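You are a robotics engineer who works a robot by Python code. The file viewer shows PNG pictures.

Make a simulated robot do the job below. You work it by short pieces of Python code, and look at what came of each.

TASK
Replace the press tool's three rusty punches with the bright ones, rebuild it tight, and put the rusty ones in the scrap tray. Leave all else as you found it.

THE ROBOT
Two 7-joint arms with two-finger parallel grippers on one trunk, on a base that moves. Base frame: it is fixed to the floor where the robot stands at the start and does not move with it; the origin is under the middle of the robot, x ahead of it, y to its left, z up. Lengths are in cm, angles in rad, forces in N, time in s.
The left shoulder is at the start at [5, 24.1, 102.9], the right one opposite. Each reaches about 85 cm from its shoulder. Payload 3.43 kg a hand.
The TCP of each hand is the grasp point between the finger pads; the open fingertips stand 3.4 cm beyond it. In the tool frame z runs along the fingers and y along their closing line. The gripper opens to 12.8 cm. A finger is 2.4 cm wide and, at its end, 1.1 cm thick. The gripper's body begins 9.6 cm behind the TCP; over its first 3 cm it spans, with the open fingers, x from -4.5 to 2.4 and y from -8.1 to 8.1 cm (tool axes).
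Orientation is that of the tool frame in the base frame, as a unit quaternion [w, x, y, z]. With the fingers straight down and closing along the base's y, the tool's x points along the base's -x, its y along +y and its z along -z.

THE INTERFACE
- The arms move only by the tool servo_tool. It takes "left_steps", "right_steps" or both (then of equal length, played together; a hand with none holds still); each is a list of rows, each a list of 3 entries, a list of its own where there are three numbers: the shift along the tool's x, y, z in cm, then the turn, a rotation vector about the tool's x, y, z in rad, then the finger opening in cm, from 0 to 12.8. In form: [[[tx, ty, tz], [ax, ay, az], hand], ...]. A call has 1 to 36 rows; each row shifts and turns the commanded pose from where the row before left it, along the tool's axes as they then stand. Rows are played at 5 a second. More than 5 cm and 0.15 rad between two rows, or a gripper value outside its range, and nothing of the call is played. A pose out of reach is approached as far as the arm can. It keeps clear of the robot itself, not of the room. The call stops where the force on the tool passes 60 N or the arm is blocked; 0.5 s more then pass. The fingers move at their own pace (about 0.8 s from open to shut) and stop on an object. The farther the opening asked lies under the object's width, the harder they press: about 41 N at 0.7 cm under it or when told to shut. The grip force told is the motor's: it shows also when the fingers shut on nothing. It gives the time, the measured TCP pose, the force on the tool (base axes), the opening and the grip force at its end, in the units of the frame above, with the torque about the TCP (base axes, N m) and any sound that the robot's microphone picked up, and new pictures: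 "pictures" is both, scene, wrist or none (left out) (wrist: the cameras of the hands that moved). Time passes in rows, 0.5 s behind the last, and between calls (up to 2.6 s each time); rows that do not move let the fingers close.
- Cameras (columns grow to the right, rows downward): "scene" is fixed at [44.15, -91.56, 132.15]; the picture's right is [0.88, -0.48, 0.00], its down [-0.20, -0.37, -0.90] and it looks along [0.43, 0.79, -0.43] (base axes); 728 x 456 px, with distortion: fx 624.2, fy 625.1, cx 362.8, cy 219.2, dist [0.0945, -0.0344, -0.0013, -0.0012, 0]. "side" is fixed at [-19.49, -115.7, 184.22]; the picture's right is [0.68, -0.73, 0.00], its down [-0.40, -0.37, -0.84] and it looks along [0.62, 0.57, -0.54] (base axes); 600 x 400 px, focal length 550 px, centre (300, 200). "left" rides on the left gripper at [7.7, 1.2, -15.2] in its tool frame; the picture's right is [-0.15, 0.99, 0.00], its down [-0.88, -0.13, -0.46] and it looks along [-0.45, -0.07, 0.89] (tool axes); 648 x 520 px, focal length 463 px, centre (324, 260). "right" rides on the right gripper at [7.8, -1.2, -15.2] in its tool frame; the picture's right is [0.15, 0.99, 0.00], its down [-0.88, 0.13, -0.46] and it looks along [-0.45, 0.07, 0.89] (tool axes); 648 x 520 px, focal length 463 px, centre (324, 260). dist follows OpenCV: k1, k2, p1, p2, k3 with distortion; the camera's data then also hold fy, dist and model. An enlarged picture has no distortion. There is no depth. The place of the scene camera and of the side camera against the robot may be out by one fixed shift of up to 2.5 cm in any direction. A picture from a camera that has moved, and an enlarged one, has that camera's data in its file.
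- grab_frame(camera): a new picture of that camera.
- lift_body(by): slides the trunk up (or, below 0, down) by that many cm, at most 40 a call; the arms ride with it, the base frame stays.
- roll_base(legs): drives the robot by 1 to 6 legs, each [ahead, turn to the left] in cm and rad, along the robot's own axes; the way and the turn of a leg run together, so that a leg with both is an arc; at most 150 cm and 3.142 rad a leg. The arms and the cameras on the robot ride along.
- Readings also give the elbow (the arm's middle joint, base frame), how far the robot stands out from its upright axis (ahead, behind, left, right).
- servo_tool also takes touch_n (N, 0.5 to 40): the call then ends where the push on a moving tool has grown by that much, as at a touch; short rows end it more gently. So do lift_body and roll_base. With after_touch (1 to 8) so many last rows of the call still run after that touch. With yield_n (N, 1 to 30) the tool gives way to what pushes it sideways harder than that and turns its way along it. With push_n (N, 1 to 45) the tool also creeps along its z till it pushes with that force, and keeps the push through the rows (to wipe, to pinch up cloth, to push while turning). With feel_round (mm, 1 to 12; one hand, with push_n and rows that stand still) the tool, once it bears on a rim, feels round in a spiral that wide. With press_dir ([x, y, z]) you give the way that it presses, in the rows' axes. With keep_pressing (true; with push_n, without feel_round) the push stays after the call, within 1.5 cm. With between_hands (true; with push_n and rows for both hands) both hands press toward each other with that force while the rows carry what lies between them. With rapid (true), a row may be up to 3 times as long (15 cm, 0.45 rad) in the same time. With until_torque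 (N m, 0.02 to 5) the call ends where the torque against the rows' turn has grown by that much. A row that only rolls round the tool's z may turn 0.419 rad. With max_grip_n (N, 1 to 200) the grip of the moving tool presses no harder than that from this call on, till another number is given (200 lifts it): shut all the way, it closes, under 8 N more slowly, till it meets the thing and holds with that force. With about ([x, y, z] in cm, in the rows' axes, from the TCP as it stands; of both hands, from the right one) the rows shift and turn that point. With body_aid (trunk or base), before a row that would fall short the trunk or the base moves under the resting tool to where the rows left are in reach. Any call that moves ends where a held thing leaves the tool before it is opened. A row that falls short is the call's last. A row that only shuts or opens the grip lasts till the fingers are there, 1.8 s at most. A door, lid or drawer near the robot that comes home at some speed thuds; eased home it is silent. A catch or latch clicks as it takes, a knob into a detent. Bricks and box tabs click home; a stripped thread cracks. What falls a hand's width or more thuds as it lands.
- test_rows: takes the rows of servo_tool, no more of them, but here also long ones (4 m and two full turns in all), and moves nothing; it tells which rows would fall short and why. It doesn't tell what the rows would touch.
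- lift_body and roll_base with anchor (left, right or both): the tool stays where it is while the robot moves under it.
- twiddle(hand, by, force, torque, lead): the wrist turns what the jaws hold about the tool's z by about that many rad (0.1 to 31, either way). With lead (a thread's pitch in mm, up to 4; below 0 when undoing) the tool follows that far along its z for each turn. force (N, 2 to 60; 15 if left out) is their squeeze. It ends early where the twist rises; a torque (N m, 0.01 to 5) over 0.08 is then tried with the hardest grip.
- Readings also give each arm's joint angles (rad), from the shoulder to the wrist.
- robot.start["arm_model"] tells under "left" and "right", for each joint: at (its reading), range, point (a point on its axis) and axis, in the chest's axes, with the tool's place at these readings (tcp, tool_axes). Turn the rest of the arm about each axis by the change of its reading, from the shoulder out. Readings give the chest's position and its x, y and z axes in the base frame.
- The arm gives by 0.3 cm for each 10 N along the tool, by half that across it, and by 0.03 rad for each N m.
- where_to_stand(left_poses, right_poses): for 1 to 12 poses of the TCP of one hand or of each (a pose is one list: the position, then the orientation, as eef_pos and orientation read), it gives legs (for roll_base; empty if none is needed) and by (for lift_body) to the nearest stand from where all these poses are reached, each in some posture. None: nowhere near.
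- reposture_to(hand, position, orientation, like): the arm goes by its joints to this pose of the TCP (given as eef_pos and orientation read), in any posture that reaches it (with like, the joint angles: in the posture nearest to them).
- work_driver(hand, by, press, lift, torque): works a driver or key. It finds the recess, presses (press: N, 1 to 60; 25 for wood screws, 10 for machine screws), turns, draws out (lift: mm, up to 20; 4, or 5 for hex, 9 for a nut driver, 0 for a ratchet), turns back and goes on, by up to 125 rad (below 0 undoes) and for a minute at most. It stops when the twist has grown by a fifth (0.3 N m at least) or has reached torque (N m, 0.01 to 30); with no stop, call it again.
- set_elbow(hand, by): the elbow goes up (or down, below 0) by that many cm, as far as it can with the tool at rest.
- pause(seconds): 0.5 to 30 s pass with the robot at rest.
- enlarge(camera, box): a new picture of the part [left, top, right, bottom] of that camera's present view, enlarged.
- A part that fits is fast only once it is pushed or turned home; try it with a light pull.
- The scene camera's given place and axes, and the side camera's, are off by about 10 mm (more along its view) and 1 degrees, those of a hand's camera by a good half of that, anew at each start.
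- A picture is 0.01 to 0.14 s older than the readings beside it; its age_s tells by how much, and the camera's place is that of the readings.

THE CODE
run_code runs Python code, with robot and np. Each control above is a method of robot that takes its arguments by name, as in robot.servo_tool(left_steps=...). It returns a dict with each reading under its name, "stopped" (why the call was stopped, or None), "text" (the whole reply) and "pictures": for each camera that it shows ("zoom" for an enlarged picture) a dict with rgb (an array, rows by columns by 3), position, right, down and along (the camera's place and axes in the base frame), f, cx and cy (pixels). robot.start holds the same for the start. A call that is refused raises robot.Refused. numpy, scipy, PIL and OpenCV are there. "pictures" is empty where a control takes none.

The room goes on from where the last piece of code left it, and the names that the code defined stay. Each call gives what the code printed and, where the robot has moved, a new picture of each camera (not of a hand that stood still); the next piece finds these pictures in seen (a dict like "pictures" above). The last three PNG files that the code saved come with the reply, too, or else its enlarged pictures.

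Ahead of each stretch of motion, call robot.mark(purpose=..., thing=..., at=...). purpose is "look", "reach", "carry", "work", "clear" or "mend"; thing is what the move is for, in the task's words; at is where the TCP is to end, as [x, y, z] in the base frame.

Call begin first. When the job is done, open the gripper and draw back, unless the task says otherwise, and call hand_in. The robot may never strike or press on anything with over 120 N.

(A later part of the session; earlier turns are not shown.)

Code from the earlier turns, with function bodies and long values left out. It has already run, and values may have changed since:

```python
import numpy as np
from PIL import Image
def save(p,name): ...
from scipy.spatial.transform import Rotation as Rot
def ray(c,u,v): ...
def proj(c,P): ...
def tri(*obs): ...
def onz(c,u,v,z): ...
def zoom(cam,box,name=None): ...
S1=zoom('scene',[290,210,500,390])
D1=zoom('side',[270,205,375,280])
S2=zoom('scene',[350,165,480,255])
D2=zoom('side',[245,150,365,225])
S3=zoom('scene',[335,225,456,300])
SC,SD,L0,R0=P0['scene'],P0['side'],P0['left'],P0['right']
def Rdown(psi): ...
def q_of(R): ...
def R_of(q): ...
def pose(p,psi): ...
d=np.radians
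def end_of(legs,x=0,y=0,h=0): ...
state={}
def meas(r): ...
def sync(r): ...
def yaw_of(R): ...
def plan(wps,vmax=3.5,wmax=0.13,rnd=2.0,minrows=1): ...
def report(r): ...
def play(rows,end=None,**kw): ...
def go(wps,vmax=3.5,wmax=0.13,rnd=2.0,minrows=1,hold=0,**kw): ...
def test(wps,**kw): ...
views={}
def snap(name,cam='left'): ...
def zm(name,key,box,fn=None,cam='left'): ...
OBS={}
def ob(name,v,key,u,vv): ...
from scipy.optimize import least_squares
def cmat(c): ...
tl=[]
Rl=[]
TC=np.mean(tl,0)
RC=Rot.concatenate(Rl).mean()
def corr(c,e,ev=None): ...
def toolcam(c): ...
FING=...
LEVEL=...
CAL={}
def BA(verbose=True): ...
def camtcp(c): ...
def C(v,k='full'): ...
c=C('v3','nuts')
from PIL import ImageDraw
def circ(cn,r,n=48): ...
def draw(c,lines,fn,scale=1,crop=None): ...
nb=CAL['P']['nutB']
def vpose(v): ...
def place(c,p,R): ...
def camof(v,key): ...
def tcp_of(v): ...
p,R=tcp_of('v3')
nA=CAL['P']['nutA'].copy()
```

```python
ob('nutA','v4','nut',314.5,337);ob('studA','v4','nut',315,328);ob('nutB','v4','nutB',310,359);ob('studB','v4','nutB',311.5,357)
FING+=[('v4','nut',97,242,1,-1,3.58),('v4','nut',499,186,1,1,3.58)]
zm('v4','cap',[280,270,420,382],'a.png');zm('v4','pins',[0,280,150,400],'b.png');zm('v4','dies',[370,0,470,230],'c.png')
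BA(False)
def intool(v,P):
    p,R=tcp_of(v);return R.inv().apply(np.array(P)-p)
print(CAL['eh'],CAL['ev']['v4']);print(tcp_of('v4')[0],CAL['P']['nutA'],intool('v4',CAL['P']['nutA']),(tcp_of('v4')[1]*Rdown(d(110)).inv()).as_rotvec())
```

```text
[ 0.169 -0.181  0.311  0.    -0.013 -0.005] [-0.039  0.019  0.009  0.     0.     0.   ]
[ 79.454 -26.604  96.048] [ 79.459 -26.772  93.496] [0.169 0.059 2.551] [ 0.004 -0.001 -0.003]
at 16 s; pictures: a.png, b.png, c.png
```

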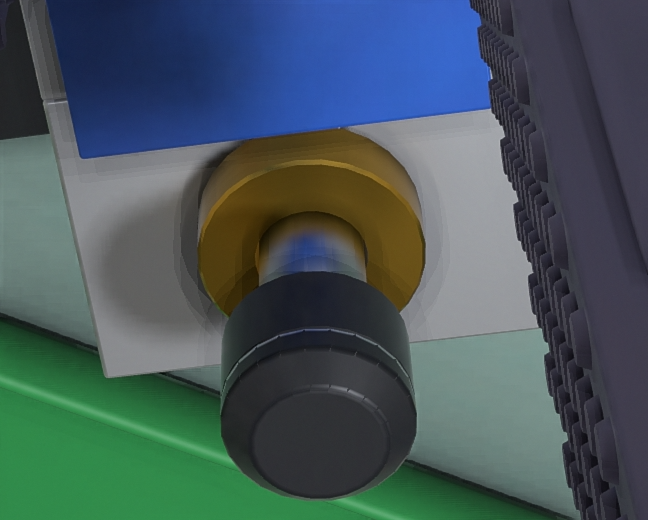

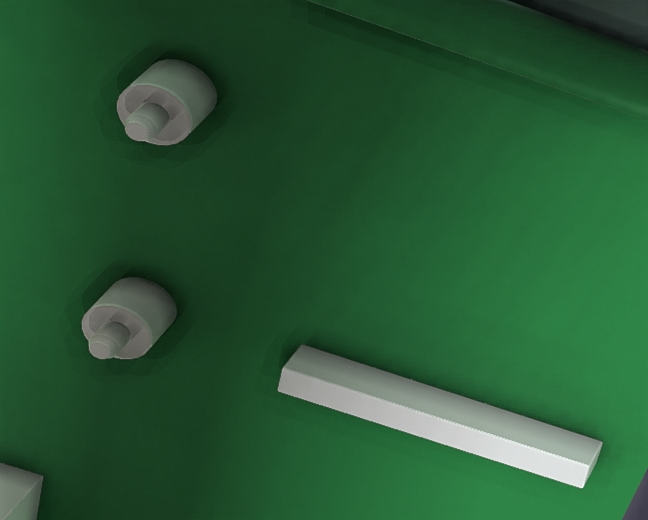

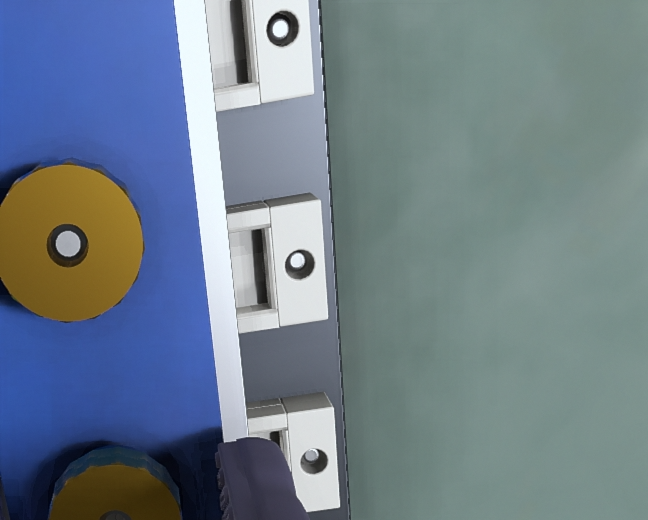

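```python
ob('capA','v4','cap',320,437);ob('topFA','v4','cap',107,377);ob('blueFA','v4','cap',80,158)
ob('pin2','v4','pins',139,131);ob('pin1','v4','pins',102,348);ob('shortF1','v4','pins',278,390);ob('shortN1','v4','pins',583,487);ob('shortN1','v3','bars',538,143);ob('rackNbot','v4','pins',43,476)
ob('dieB','v4','dies',282.5,28);ob('dieA','v4','dies',314,461)
BA()
print(tcp_of('v4')[0],intool('v4',CAL['P']['nutA']))
def toolpts(v,pts):
    p,R=tcp_of(v);return p+R.apply(np.array(pts,float))
def pads(v,w):
    return [toolpts(v,[[1.2,s*w/2,0],[1.2,s*w/2,3.4],[-1.2,s*w/2,3.4],[-1.2,s*w/2,0]]) for s in(1,-1)]
draw(corr(views['v4']['z']['scene'],CAL['es']),pads('v4',3.58),'a.png',2,(80,80,440,330))
```

```text
cost 84.09393524025856 171
eh [ 0.169 -0.162  0.317  0.001 -0.013 -0.005] [0.029 0.032 0.106 0.001 0.001 0.001]
es [-1.558 -0.655  1.763 -0.007 -0.004  0.006]
ed [-0.624 -0.14   1.079  0.009 -0.01   0.007]
fg [-0.011  0.12  -0.003]
v1 [ 0.011 -0.125  0.016] [-0.165 -0.246 -2.229]
v2 [-0.003  0.011 -0.007] [ 0.06   0.389 -0.689]
v3 [ 0.037  0.066 -0.015] [0.306 0.769 1.714]
v4 [-0.047  0.009  0.006] [-0.157 -1.332  0.338]
('topNB', 'D', array([-2.597,  1.797]))
('blueNB', 'D', array([-1.421,  3.178]))
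('blueNA', 'S', array([-0.263,  2.471]))
('rackNbot', 'D', array([-2.031,  2.546]))
('fing', 'v0', array([-0.306,  1.442]))
('fing', 'v0', array([0.363, 0.008]))
('fing', 'v0', array([ 0.685, -2.46 ]))
('fing', 'v0', array([ 2.16 , -1.263]))
('fing', 'v3', array([-4.416,  0.632]))
('fing', 'v3', array([ 2.614, -0.907]))
('fing', 'v4', array([16.921, -2.746]))
('fing', 'v4', array([-18.866,   3.109]))
nutB [ 81.196 -31.444  93.463] [0.039 0.046 0.11 ]
nutA [ 79.454 -26.766  93.462] [0.036 0.048 0.11 ]
studB [ 81.19  -31.445  93.324] [0.039 0.046 0.116]
studA [ 79.456 -26.773  93.274] [0.036 0.048 0.112]
baseNB [ 78.93  -41.531  83.753] [0.053 0.055 0.129]
topNB [ 81.641 -40.31   90.027] [0.051 0.054 0.116]
blueNB [ 80.68  -36.198  91.709] [0.045 0.05  0.114]
capB [ 83.429 -37.516  94.135] [0.05  0.052 0.111]
dieB [ 77.66  -35.424  85.292] [0.039 0.047 0.12 ]
baseNA [ 71.088 -20.651  83.75 ] [0.045 0.058 0.13 ]
topNA [ 73.926 -19.804  90.029] [0.039 0.055 0.116]
dieA [ 74.174 -26.084  85.289] [0.038 0.048 0.12 ]
peg2 [102.501 -13.13   83.409] [0.119 0.115 0.185]
blueFB [ 84.77  -34.636  91.713] [0.058 0.054 0.116]
topFA [ 79.088 -17.839  90.033] [0.041 0.066 0.117]
blueNA [ 75.946 -23.515  91.717] [0.037 0.052 0.114]
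blueFA [ 80.011 -21.977  91.706] [0.039 0.056 0.114]
capA [ 77.207 -20.762  94.123] [0.037 0.057 0.111]
peg1 [103.534  -8.247  83.408] [0.125 0.133 0.186]
pin2 [ 98.124 -12.265  83.567] [0.098 0.112 0.175]
pin1 [99.185 -7.364 83.564] [0.105 0.129 0.175]
shortF1 [96.441 -6.556 83.051] [0.109 0.152 0.202]
rackNbot [101.386  -2.744  82.382] [0.131 0.17  0.204]
rackNtop [101.444  -2.737  85.458] [0.15  0.2   0.215]
baseFB [ 89.669 -37.473  83.753] [0.111 0.1   0.131]
baseNBbot [ 78.764 -41.742  82.362] [0.226 0.238 0.295]
topFB [ 86.798 -38.296  90.024] [0.102 0.099 0.118]
shortN1 [90.858 -5.713 83.378] [0.107 0.247 0.278]
[ 79.446 -26.614  96.045] [0.152 0.054 2.583]
at 16 s; pictures: a.png
```

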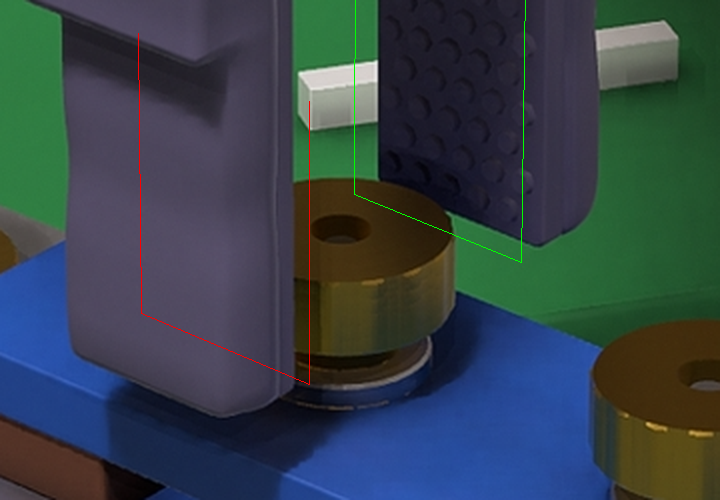

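```python
g=robot.grab_frame(camera='left');print(g['text']);print(g.keys())
cT=corr(toolcam(camof('v4','nut')),CAL['eh'])
for u,v in((97,242),(499,186)): print(onz(cT,u,v,3.4))
cT=corr(toolcam(camof('v3','cap')),CAL['eh'])
for u,v in((50,144),(507,82)): print(onz(cT,u,v,3.4))
for k,u,v in(('tipL',256,138),('tipL',348,428),('tipR',190,128),('tipR',187,444)): print(onz(corr(toolcam(camof('v0',k)),CAL['eh']),u,v,3.4))
```

```text
taken
dict_keys(['stopped', 'text', 'taken', 'pictures'])
[ 1.184 -2.091  3.4  ]
[1.194 2.104 3.4  ]
[ 1.189 -2.373  3.4  ]
[1.182 2.393 3.4  ]
[ 1.199 -6.521  3.4  ]
[-1.191 -6.529  3.4  ]
[1.171 6.521 3.4  ]
[-1.199  6.51   3.4  ]
at 16 s; pictures: none, as the robot has not moved
```

```python
FING=FING[:6]; BA(False)
e=intool('v4',CAL['P']['nutA']);print(e,CAL['P']['nutA'],CAL['eh'])
def step(dt,g,n=2,rv=(0,0,0),hold=0,**kw):
    rows=[[(np.array(dt,float)/n).tolist(),(np.array(rv,float)/n).tolist(),g] for _ in range(n)]+[[[0,0,0],[0,0,0],g]]*hold
    p,R=state['p'],state['R']
    for a,b,_ in rows: p=p+R.apply(a);R=R*Rot.from_rotvec(b)
    return play(rows,(p,R,g),**kw)
rows=[[[e[0]/2,e[1]/2,0.06],[0,0,0],3.6],[[e[0]/2,e[1]/2,0.06],[0,0,0],3.6],[[0,0,0],[0,0,0],0],[[0,0,0],[0,0,0],0],[[0,0,0],[0,0,0],0]]
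pe=state['p']+state['R'].apply([e[0],e[1],0.12])
r=play(rows,(pe,state['R'],0),max_grip_n=35)
snap('v5');zm('v5','nut',[250,150,410,278],'a.png');zm('v5','scene',[335,215,456,290],'b.png',cam='scene');zm('v5','nutB',[230,20,390,148],'c.png')
```

```text
[0.086 0.042 2.745] [ 79.459 -26.715  93.312] [ 0.156 -0.17   0.533  0.001 -0.012 -0.005]
t 17.9 stop None | p [ 79.55 -26.92  96.09] dp [ 0.129 -0.086  0.26 ] yaw 109.79 dR [ 0.007  0.003 -0.004] | F [0.3, -0.3, -0.2] T [-0.03, 0.02, -0.01] | w 2.38 gf 32.4 | j [2.213, 1.346, -2.159, 2.021, -1.429, 1.557, 0.548]
   ["left joints allow a turn about the tool's z of: [3.491, -2.443]"]
at 18 s; pictures: scene, left, side, a.png, b.png, c.png
```

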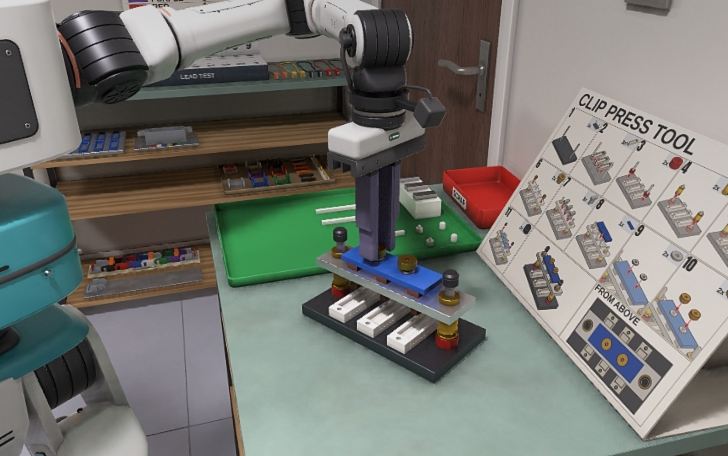

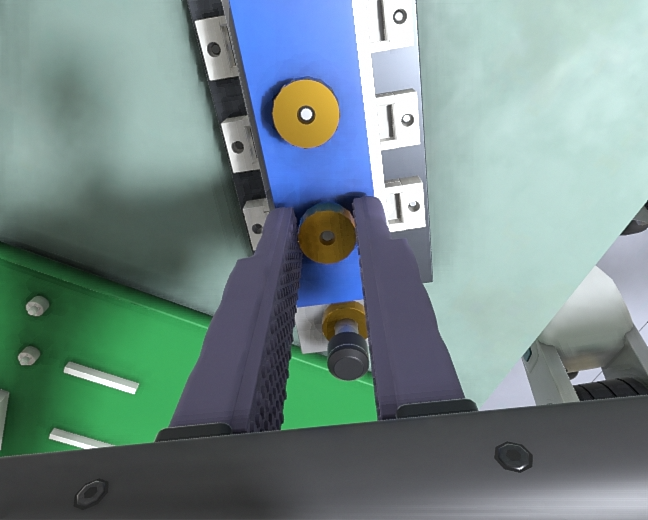

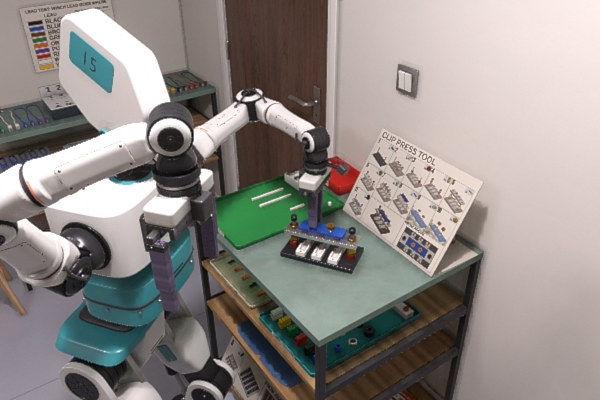

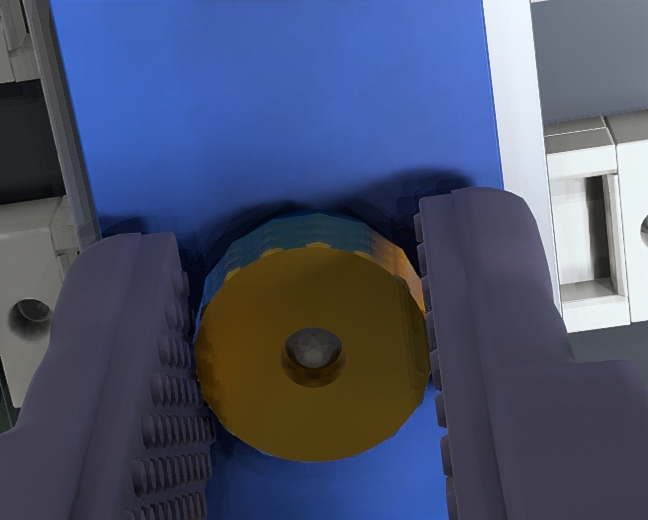

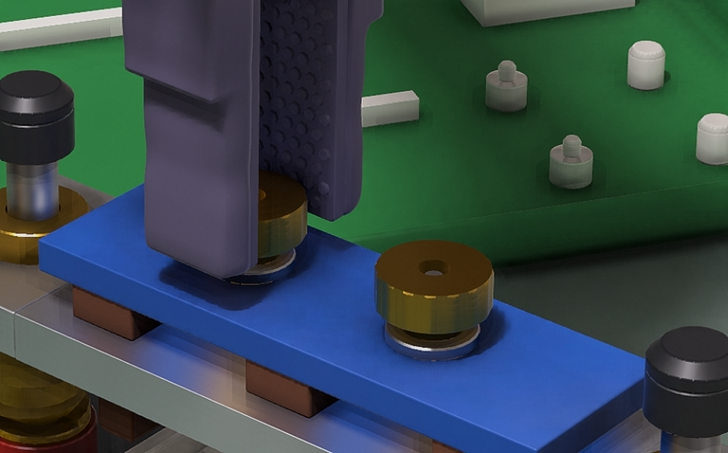

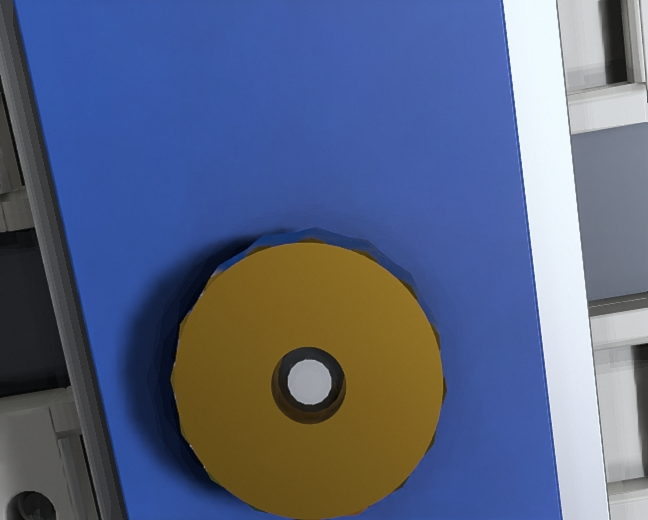

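```python
ob('nutA','v5','nut',312.5,356);ob('studA','v5','nut',313,347.5);ob('nutB','v5','nutB',308.5,385);ob('studB','v5','nutB',309.5,382)
BA(False)
print(CAL['eh'],CAL['ev']['v5'])
for v in('v4','v5'):print(tcp_of(v)[0],CAL['P']['nutA'],intool(v,CAL['P']['nutA']),(tcp_of(v)[1]*Rdown(d(110)).inv()).as_rotvec())
def TCAM(v,k): return corr(toolcam(camof(v,k)),CAL['eh'])
for u,v in((176,233),(419,197)): print(onz(TCAM('v5','nut'),u,v,3.4))
draw(corr(views['v5']['z']['scene'],CAL['es']),pads('v5',2.55),'a.png',2,(80,80,440,330))
```

```text
[ 0.155 -0.167  0.535  0.002 -0.012 -0.005] [-0.     0.027  0.029  0.     0.     0.   ]
[ 79.466 -26.64   96.044] [ 79.465 -26.719  93.286] [0.082 0.039 2.757] [ 0.004 -0.003 -0.003]
[ 79.504 -26.859  96.034] [ 79.465 -26.719  93.286] [-0.127 -0.009  2.749] [ 0.006  0.002 -0.003]
[ 1.152 -1.247  3.4  ]
[1.183 1.264 3.4  ]
at 18 s; pictures: a.png
```

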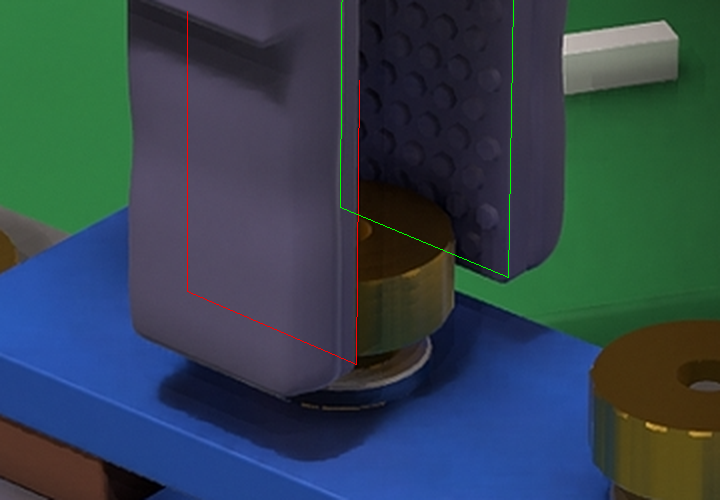

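```python
robot.mark(purpose='work',thing='thumb nut',at=[79.46,-26.75,96.0])
for i in range(5):
    r=step([0,0,0],0,n=2,rv=(0,0,-0.012),hold=2,max_grip_n=200)
zm('v5','scene2',[335,215,456,290],'b.png',cam='scene');zoom('left',[250,150,410,278],'a.png');
```

```text
t 18.8 stop None | p [ 79.51 -26.91  96.09] dp [ 0.089 -0.076  0.26 ] yaw 110.20 dR [ 0.001 -0.006 -0.008] | F [-0.3, 0.4, 3.1] T [-0.04, -0.01, -0.18] | w 2.38 gf 40.9 | j [2.213, 1.349, -2.157, 2.03, -1.438, 1.555, 0.559]
   ["left joints allow a turn about the tool's z of: [3.491, -2.443]"]
t 19.7 stop None | p [ 79.5  -26.91  96.1 ] dp [ 0.079 -0.076  0.27 ] yaw 110.52 dR [ 0.002 -0.004 -0.015] | F [0.1, -1.2, 2.4] T [0.01, 0.02, -0.26] | w 2.38 gf 41.0 | j [2.213, 1.349, -2.157, 2.03, -1.438, 1.555, 0.567]
   ["left joints allow a turn about the tool's z of: [3.491, -2.443]"]
t 20.6 stop None | p [ 79.53 -26.89  96.1 ] dp [ 0.109 -0.056  0.27 ] yaw 111.19 dR [-0.002 -0.003 -0.015] | F [0.4, -1.8, 2.3] T [-0.07, 0.07, -0.25] | w 2.38 gf 40.5 | j [2.213, 1.354, -2.157, 2.032, -1.438, 1.553, 0.574]
   ["left joints allow a turn about the tool's z of: [3.491, -2.443]"]
t 21.5 stop None | p [ 79.5  -26.88  96.09] dp [ 0.079 -0.046  0.26 ] yaw 112.27 dR [ 0.002 -0.001 -0.008] | F [0.7, -1.1, 2.5] T [0.0, -0.1, -0.22] | w 2.38 gf 40.7 | j [2.211, 1.354, -2.155, 2.032, -1.436, 1.555, 0.593]
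   ["left joints allow a turn about the tool's z of: [3.491, -2.269]"]
t 22.4 stop None | p [ 79.5  -26.87  96.09] dp [ 0.079 -0.036  0.26 ] yaw 112.84 dR [ 0.002 -0.004 -0.01 ] | F [1.6, -0.3, 3.7] T [-0.01, -0.01, -0.26] | w 2.38 gf 40.3 | j [2.211, 1.354, -2.155, 2.032, -1.438, 1.555, 0.604]
   ["left joints allow a turn about the tool's z of: [3.491, -2.269]"]
at 22 s; pictures: scene, left, side, b.png, a.png
```

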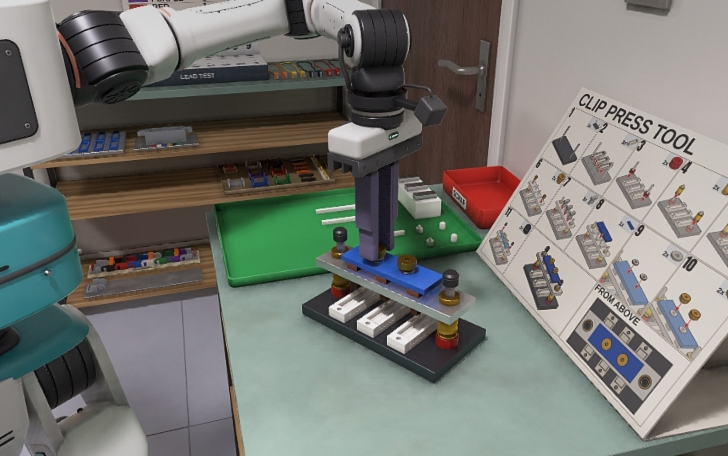

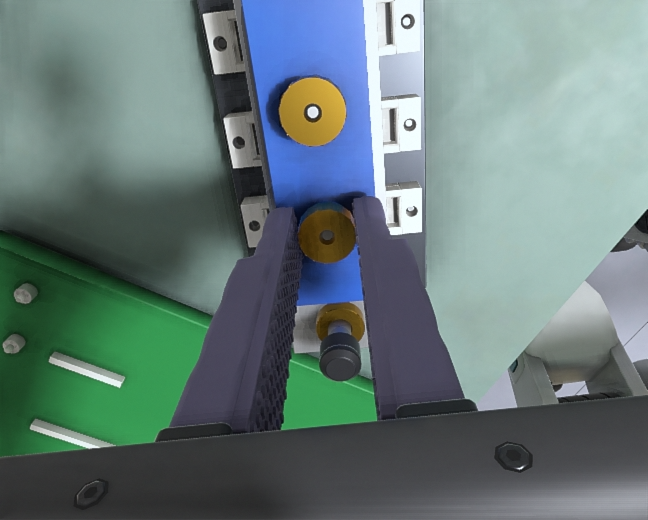

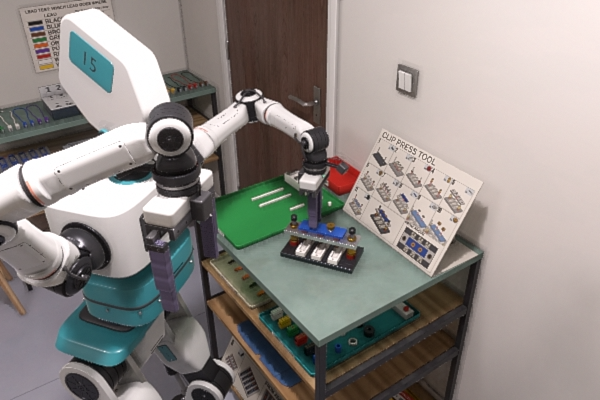

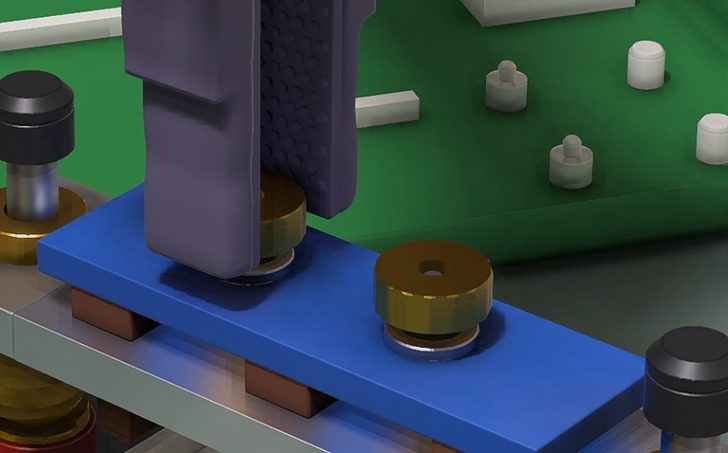

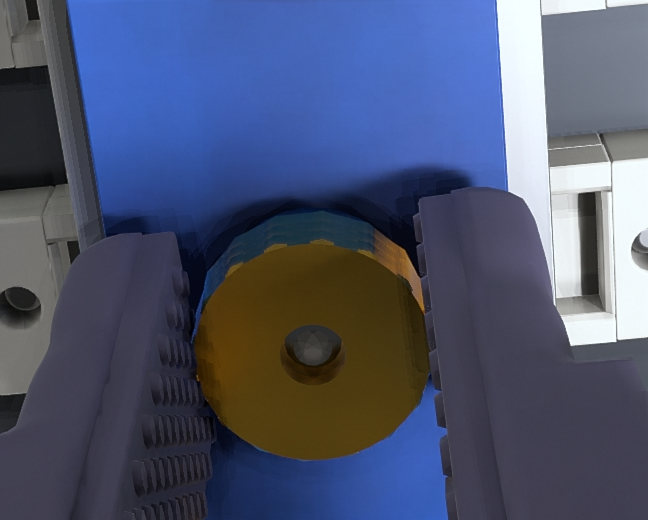

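```python
r=step([0,0,0],0,n=5,rv=(0,0,-0.25),hold=2)
zoom('scene',[335,215,456,290],'b.png');zoom('left',[250,150,410,278],'a.png');
```

```text
t 23.9 stop None | p [ 79.56 -26.76  96.04] dp [0.139 0.074 0.21 ] yaw 127.28 dR [ 0.005 -0.003 -0.008] | F [0.6, -0.5, 4.0] T [0.02, 0.0, -0.24] | w 2.3 gf 38.2 | j [2.197, 1.354, -2.142, 2.028, -1.436, 1.56, 0.855]
   ["left joints allow a turn about the tool's z of: [3.84, -2.094]"]
at 24 s; pictures: scene, left, side, b.png, a.png
```

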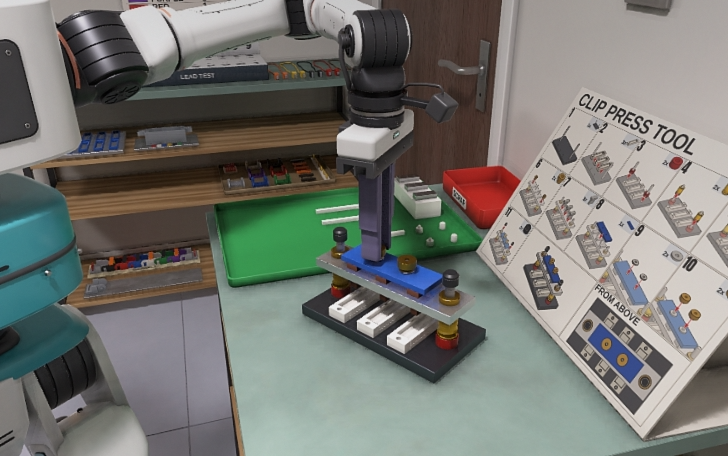

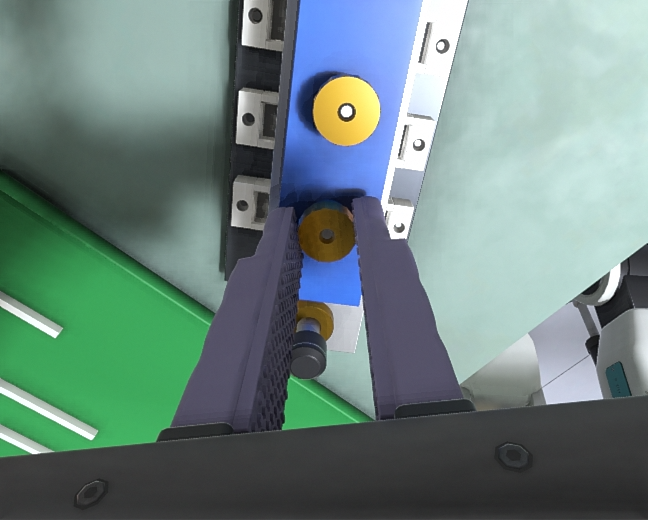

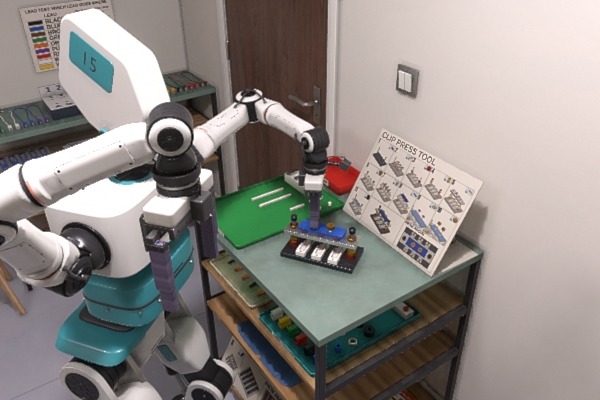

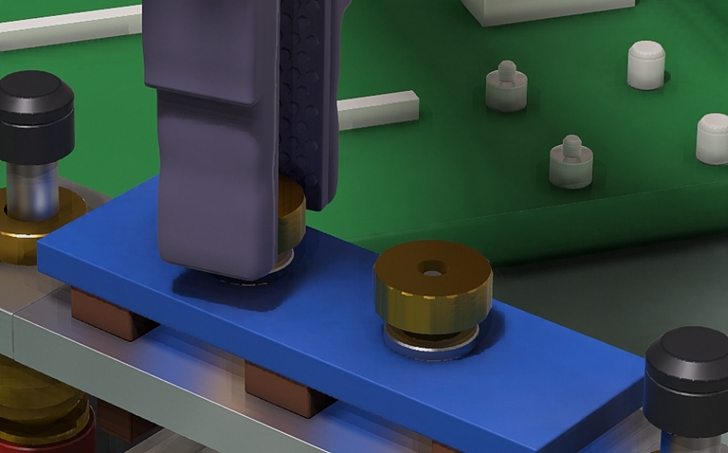

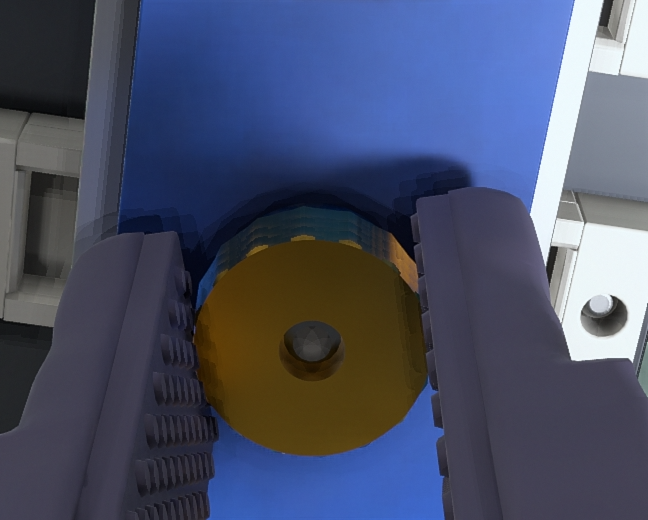

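```python
robot.mark(purpose='mend',thing='thumb nut',at=[79.46,-26.72,95.2])
p0=state['p'].copy()
rows=[[[0,0,0],[0,0,0],3.4]]*2
r=play(rows,(state['p'],state['R'],3.4))
r=go([([p0[0]-0.03,p0[1]+0.05,p0[2]-0.68],Rdown(d(110)),3.4)],vmax=1.0,wmax=0.12)
snap('v6');zm('v6','nut',[250,150,410,278],'a.png');zm('v6','scene',[335,215,456,290],'b.png',cam='scene');zm('v6','nutB',[230,40,390,168],'c.png')
```

```text
t 24.9 stop None | p [ 79.39 -26.64  95.89] dp [-0.031  0.194  0.06 ] yaw 127.69 dR [ 0.006 -0.001 -0.001] | F [0.9, -0.1, 0.4] T [0.02, 0.01, 0.01] | w 3.43 gf 0.1 | j [2.197, 1.354, -2.143, 2.03, -1.438, 1.557, 0.864]
   ["left joints allow a turn about the tool's z of: [3.84, -2.094]"]
t 26.0 stop None | p [ 79.4  -26.67  95.28] dp [0.009 0.114 0.13 ] yaw 109.79 dR [ 0.006 -0.002 -0.004] | F [-1.0, 0.9, 0.6] T [-0.02, 0.01, 0.01] | w 3.43 gf 0.1 | j [2.162, 1.358, -2.124, 2.033, -1.452, 1.548, 0.555]
   ["left joints allow a turn about the tool's z of: [3.491, -2.443]"]
at 26 s; pictures: scene, left, side, a.png, b.png, c.png
```

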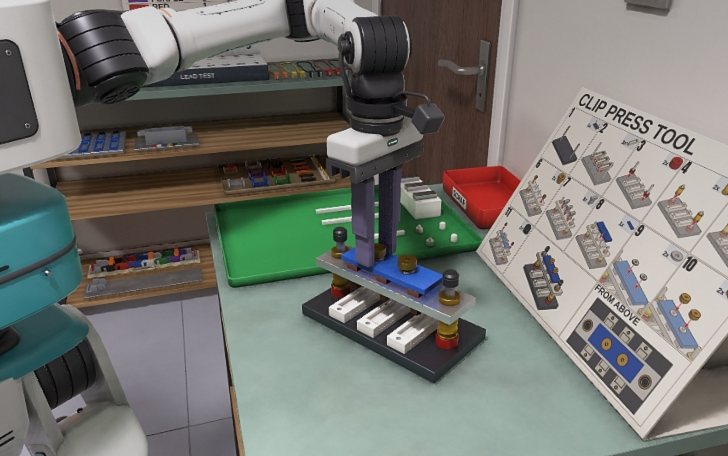

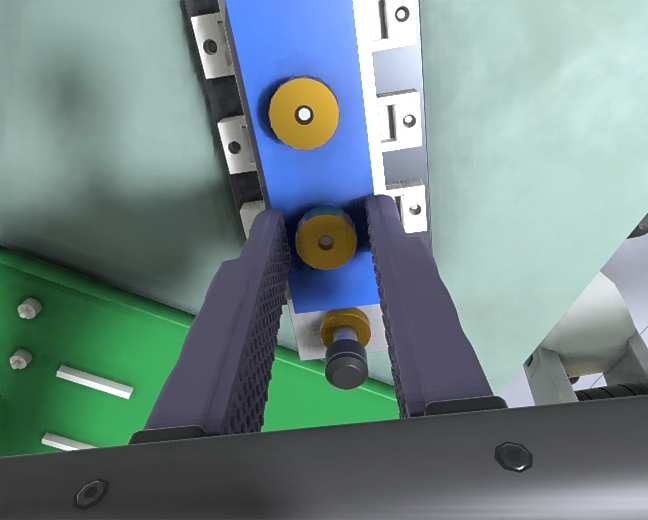

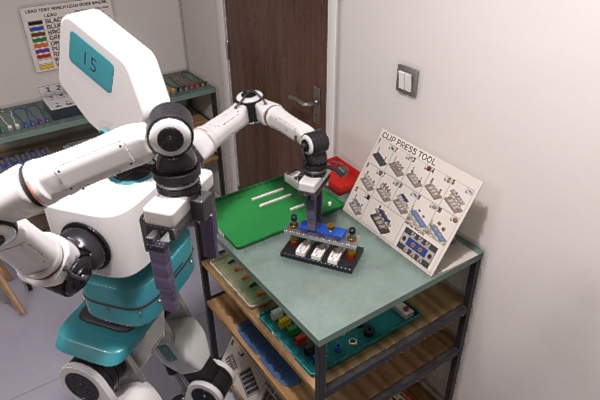

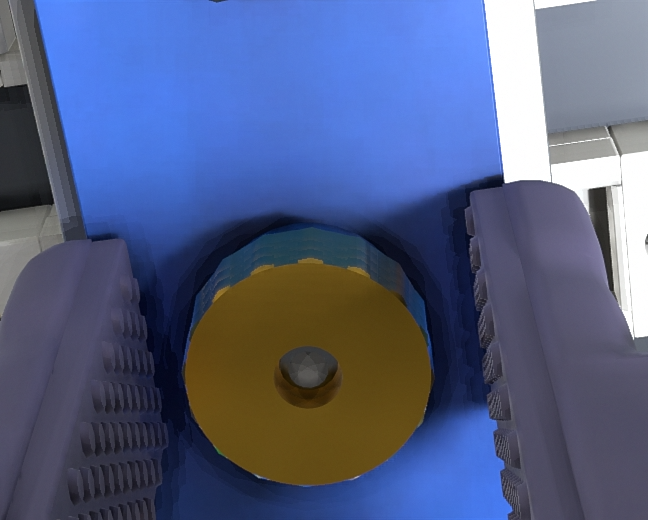

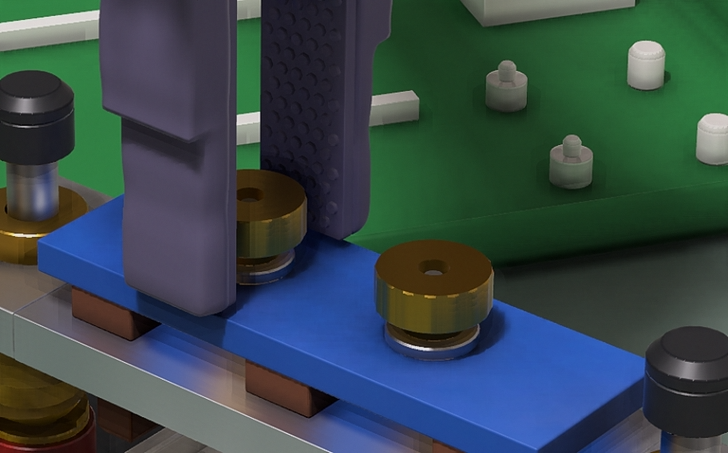

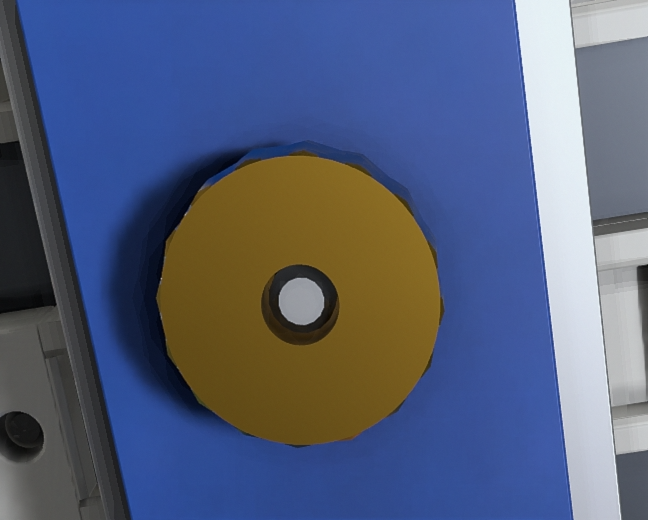

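```python
ob('nutA','v6','nut',308.5,377);ob('studA','v6','nut',309,367);ob('nutB','v6','nutB',300.5,304.5);ob('studB','v6','nutB',301.5,301)
BA(False)
print(CAL['eh'],CAL['ev']['v6'])
for v in('v6',):print(tcp_of(v)[0],CAL['P']['nutA'],intool(v,CAL['P']['nutA']),(tcp_of(v)[1]*Rdown(d(110)).inv()).as_rotvec())
robot.mark(purpose='work',thing='thumb nut',at=[79.46,-26.72,95.25])
rows=[[[0,0,0],[0,0,0],0]]+[[[0,0,0],[0,0,-0.05],0]]*5+[[[0,0,0],[0,0,0],0]]*2
r=play(rows,(state['p'],state['R']*Rot.from_rotvec([0,0,-0.25]),0))
zoom('scene',[335,215,456,290],'b.png');zoom('left',[250,150,410,278],'a.png');
```

```text
[ 0.152 -0.166  0.52   0.002 -0.012 -0.005] [ 0.039 -0.03   0.014 -0.    -0.     0.   ]
[ 79.428 -26.724  95.26 ] [ 79.455 -26.715  93.296] [ 0.009 -0.023  1.964] [ 0.005 -0.001 -0.004]
t 28.2 stop None | p [ 79.52 -26.73  95.37] dp [0.129 0.054 0.22 ] yaw 123.95 dR [ 0.005 -0.003 -0.007] | F [-0.1, 0.1, 0.9] T [0.0, -0.02, -0.14] | w 2.38 gf 41.1 | j [2.203, 1.349, -2.168, 2.032, -1.447, 1.539, 0.799]
   ["left joints allow a turn about the tool's z of: [3.665, -2.094]"]
at 28 s; pictures: scene, left, side, b.png, a.png
```

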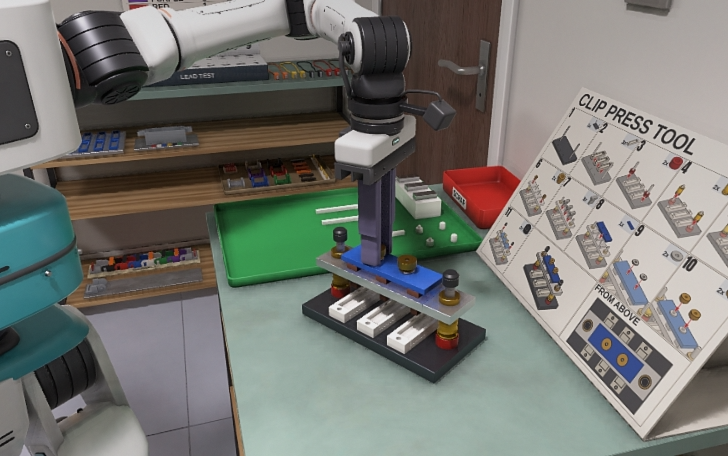

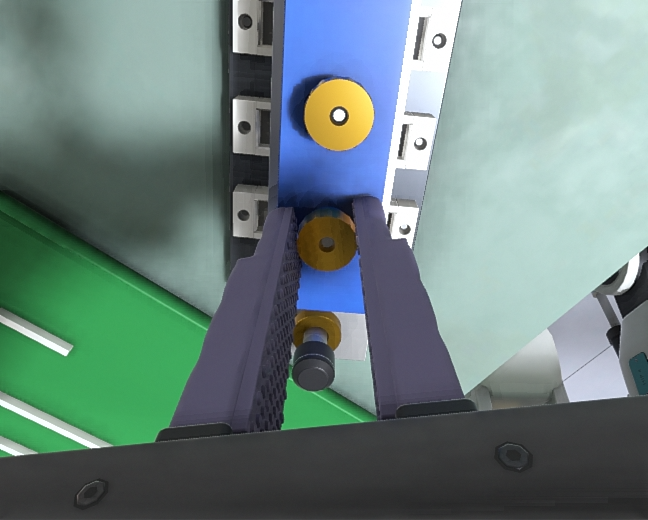

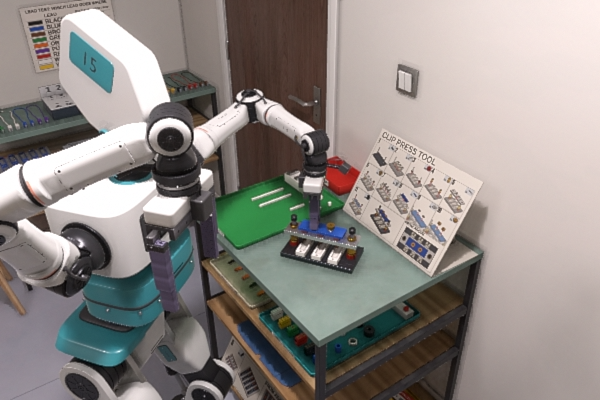

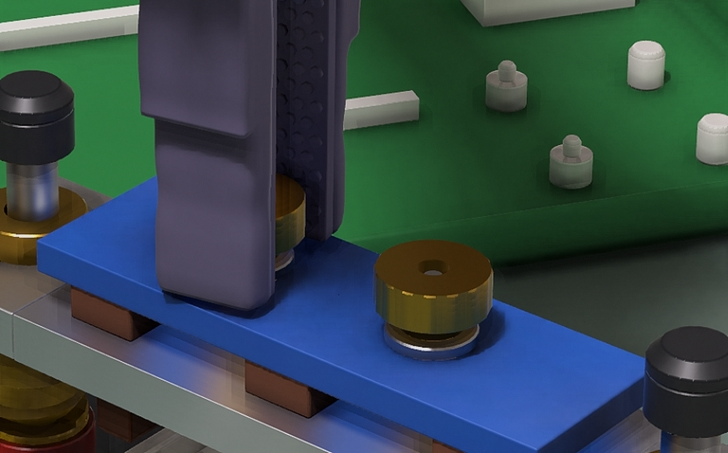

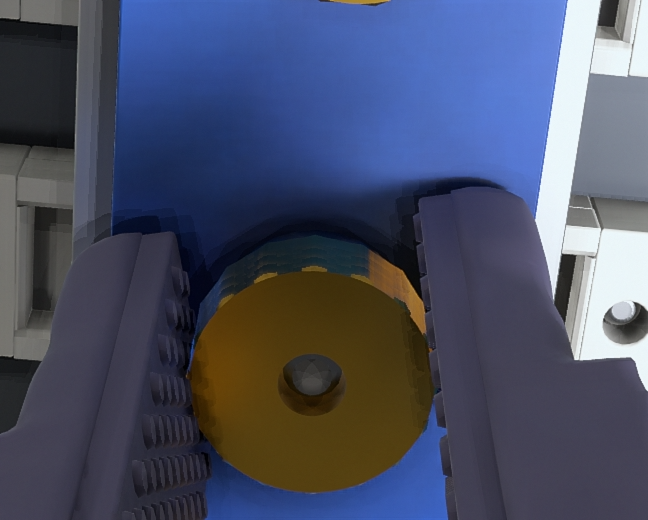

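```python
r=robot.twiddle(hand='left',by=-6.28,force=25,torque=0.35,lead=-1.0);report(r);sync(r);state['g']=r['left_gripper_width']
snap('v7');zm('v7','nut',[250,150,410,278],'a.png');zm('v7','scene',[335,215,456,290],'b.png',cam='scene')
```

```text
t 59.2 stop None | p [ 79.44 -26.6   95.37] dp [0.049 0.184 0.22 ] yaw 124.31 dR [ 0.007  0.001 -0.   ] | F [0.3, -0.1, 0.6] T [-0.01, 0.0, 0.01] | w 3.82 gf 0.0 | j [1.545, 1.384, -1.433, 2.028, -1.522, 1.679, 0.815]
   ['fingers rolled: -6.283', 'strokes: 4']
at 59 s; pictures: scene, left, side, a.png, b.png
```

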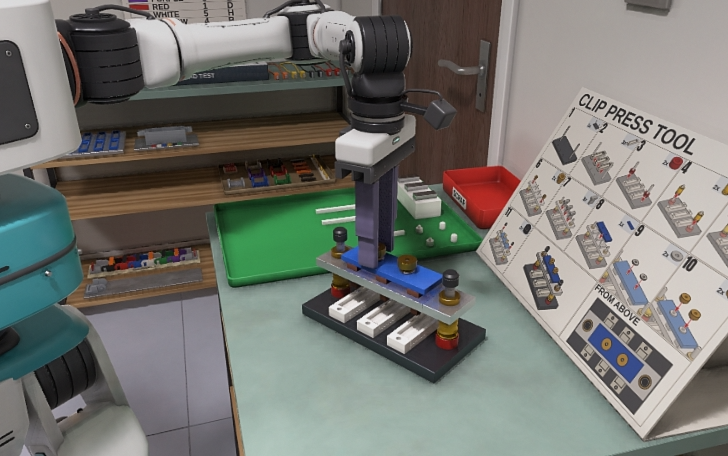

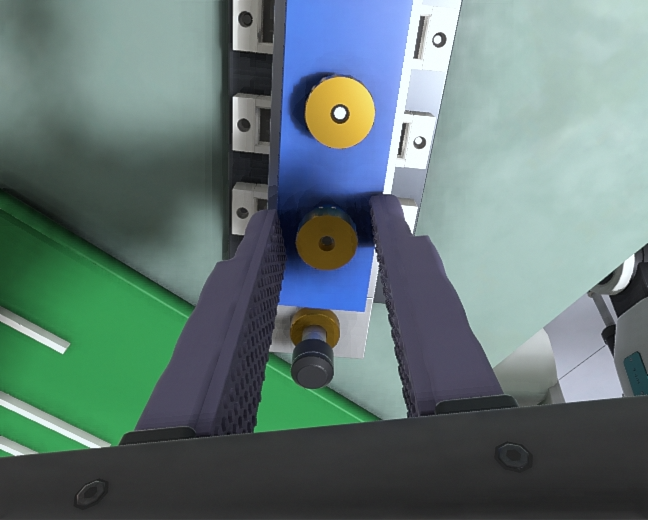

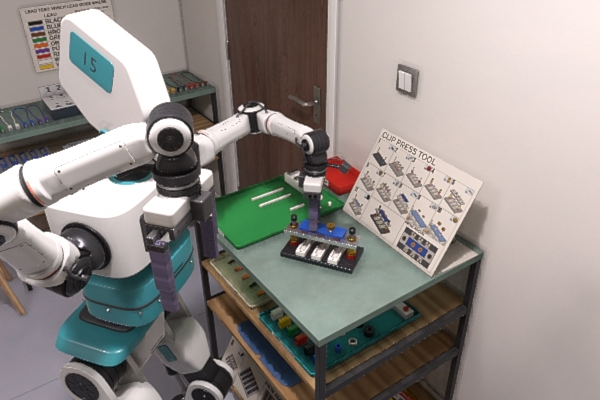

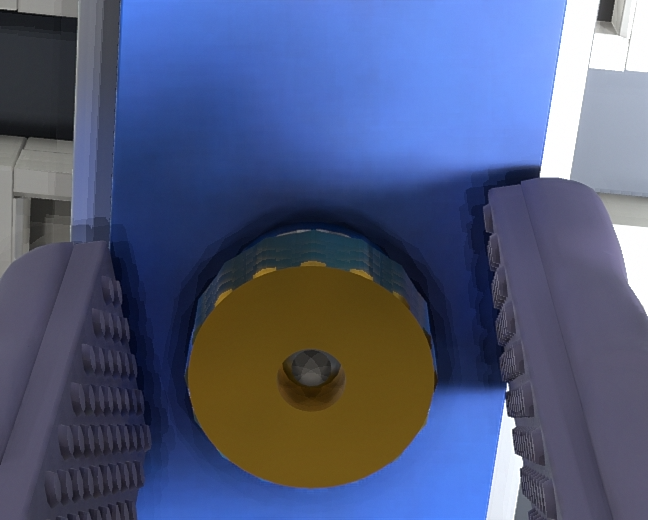

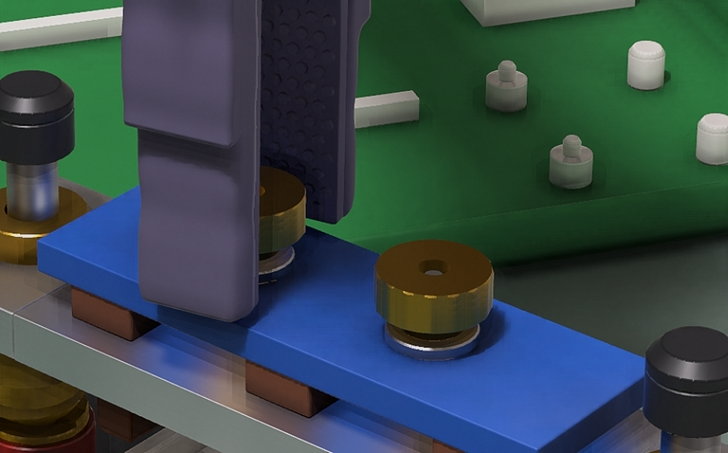

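```python
import time;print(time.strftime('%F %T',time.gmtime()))
r=robot.twiddle(hand='left',by=-31,force=15,lead=-1.0);report(r);sync(r);state['g']=r['left_gripper_width']
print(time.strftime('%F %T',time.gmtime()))
snap('v8');zm('v8','nut',[250,150,410,278],'a.png');zm('v8','scene',[335,215,456,290],'b.png',cam='scene')
```

```text
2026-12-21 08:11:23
t 131.1 stop None | p [ 79.4  -26.84  95.65] dp [-0.04 -0.24  0.28] yaw -134.82 dR [-0.004 -0.002  1.761] | F [-0.4, 0.1, 0.9] T [-0.01, 0.02, -0.02] | w 3.8 gf 0.0 | j [0.883, 1.3, -0.667, 2.032, -1.62, 1.852, 2.574]
   ['fingers rolled: -17.453', 'strokes: 7']
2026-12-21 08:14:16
at 131 s; pictures: scene, left, side, a.png, b.png
```

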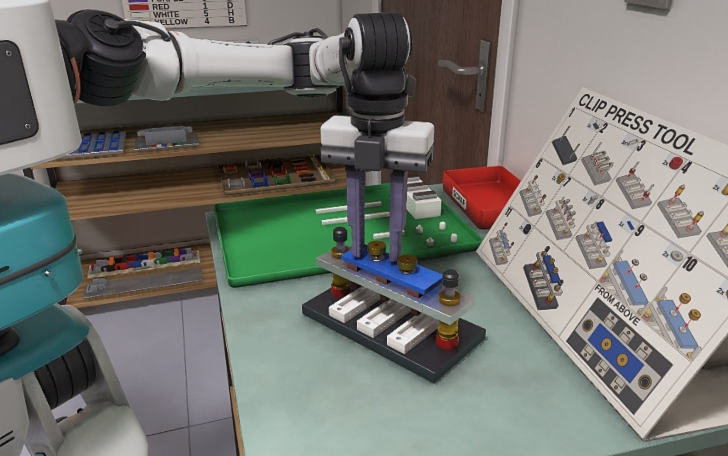

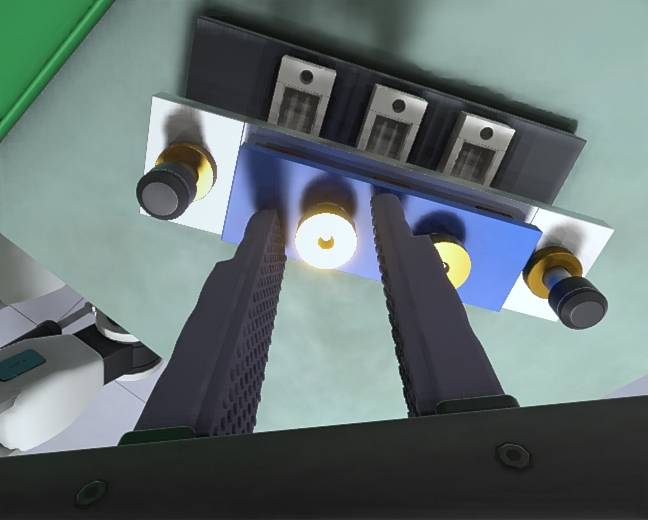

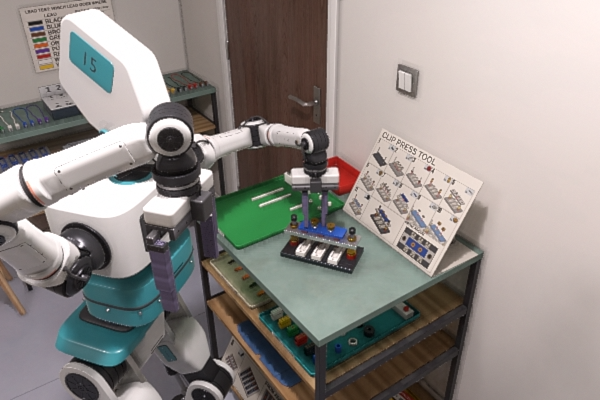

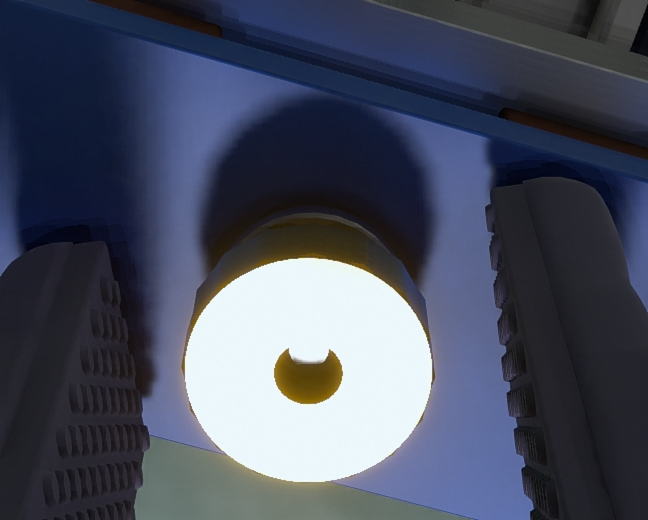

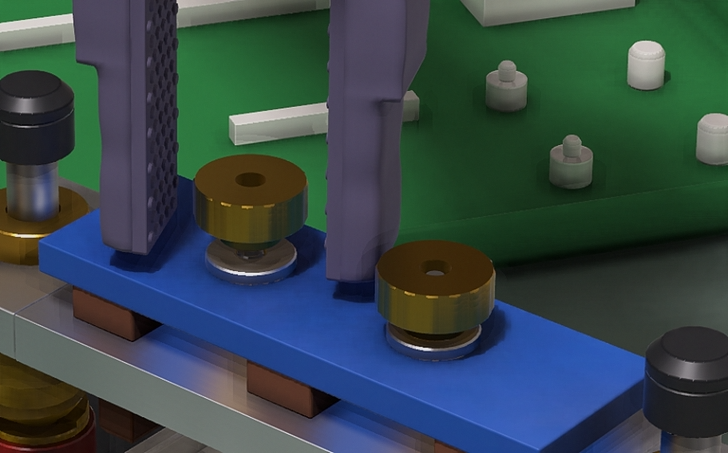

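```python
ob('nutA8','v8','nut',308.5,375)
ob('nutA8','S','5',250,179); views['S']['z']['5']=views['v8']['z']['scene']
r=robot.twiddle(hand='left',by=-31,force=15,lead=-1.0);report(r);sync(r);state['g']=r['left_gripper_width'];print(r['left_elbow'])
snap('v9');zm('v9','nut',[250,150,410,278],'a.png');zm('v9','scene',[335,215,456,290],'b.png',cam='scene')
```

```text
t 148.1 stop it has come off its thread and is still held | p [ 79.48 -26.65  96.21] dp [0.08 0.19 0.56] yaw -134.82 dR [-0.001 -0.003  0.   ] | F [0.4, 0.0, -0.4] T [0.0, -0.03, 0.0] | w 2.43 gf 12.3 | j [0.855, 1.29, -0.614, 2.035, -1.623, 1.876, 2.576]
   ['fingers rolled: -3.142', 'strokes: 2', 'stopped: it has come off its thread and is still held']
[83.76, 1.85, 110.57]
at 148 s; pictures: scene, left, side, a.png, b.png
```

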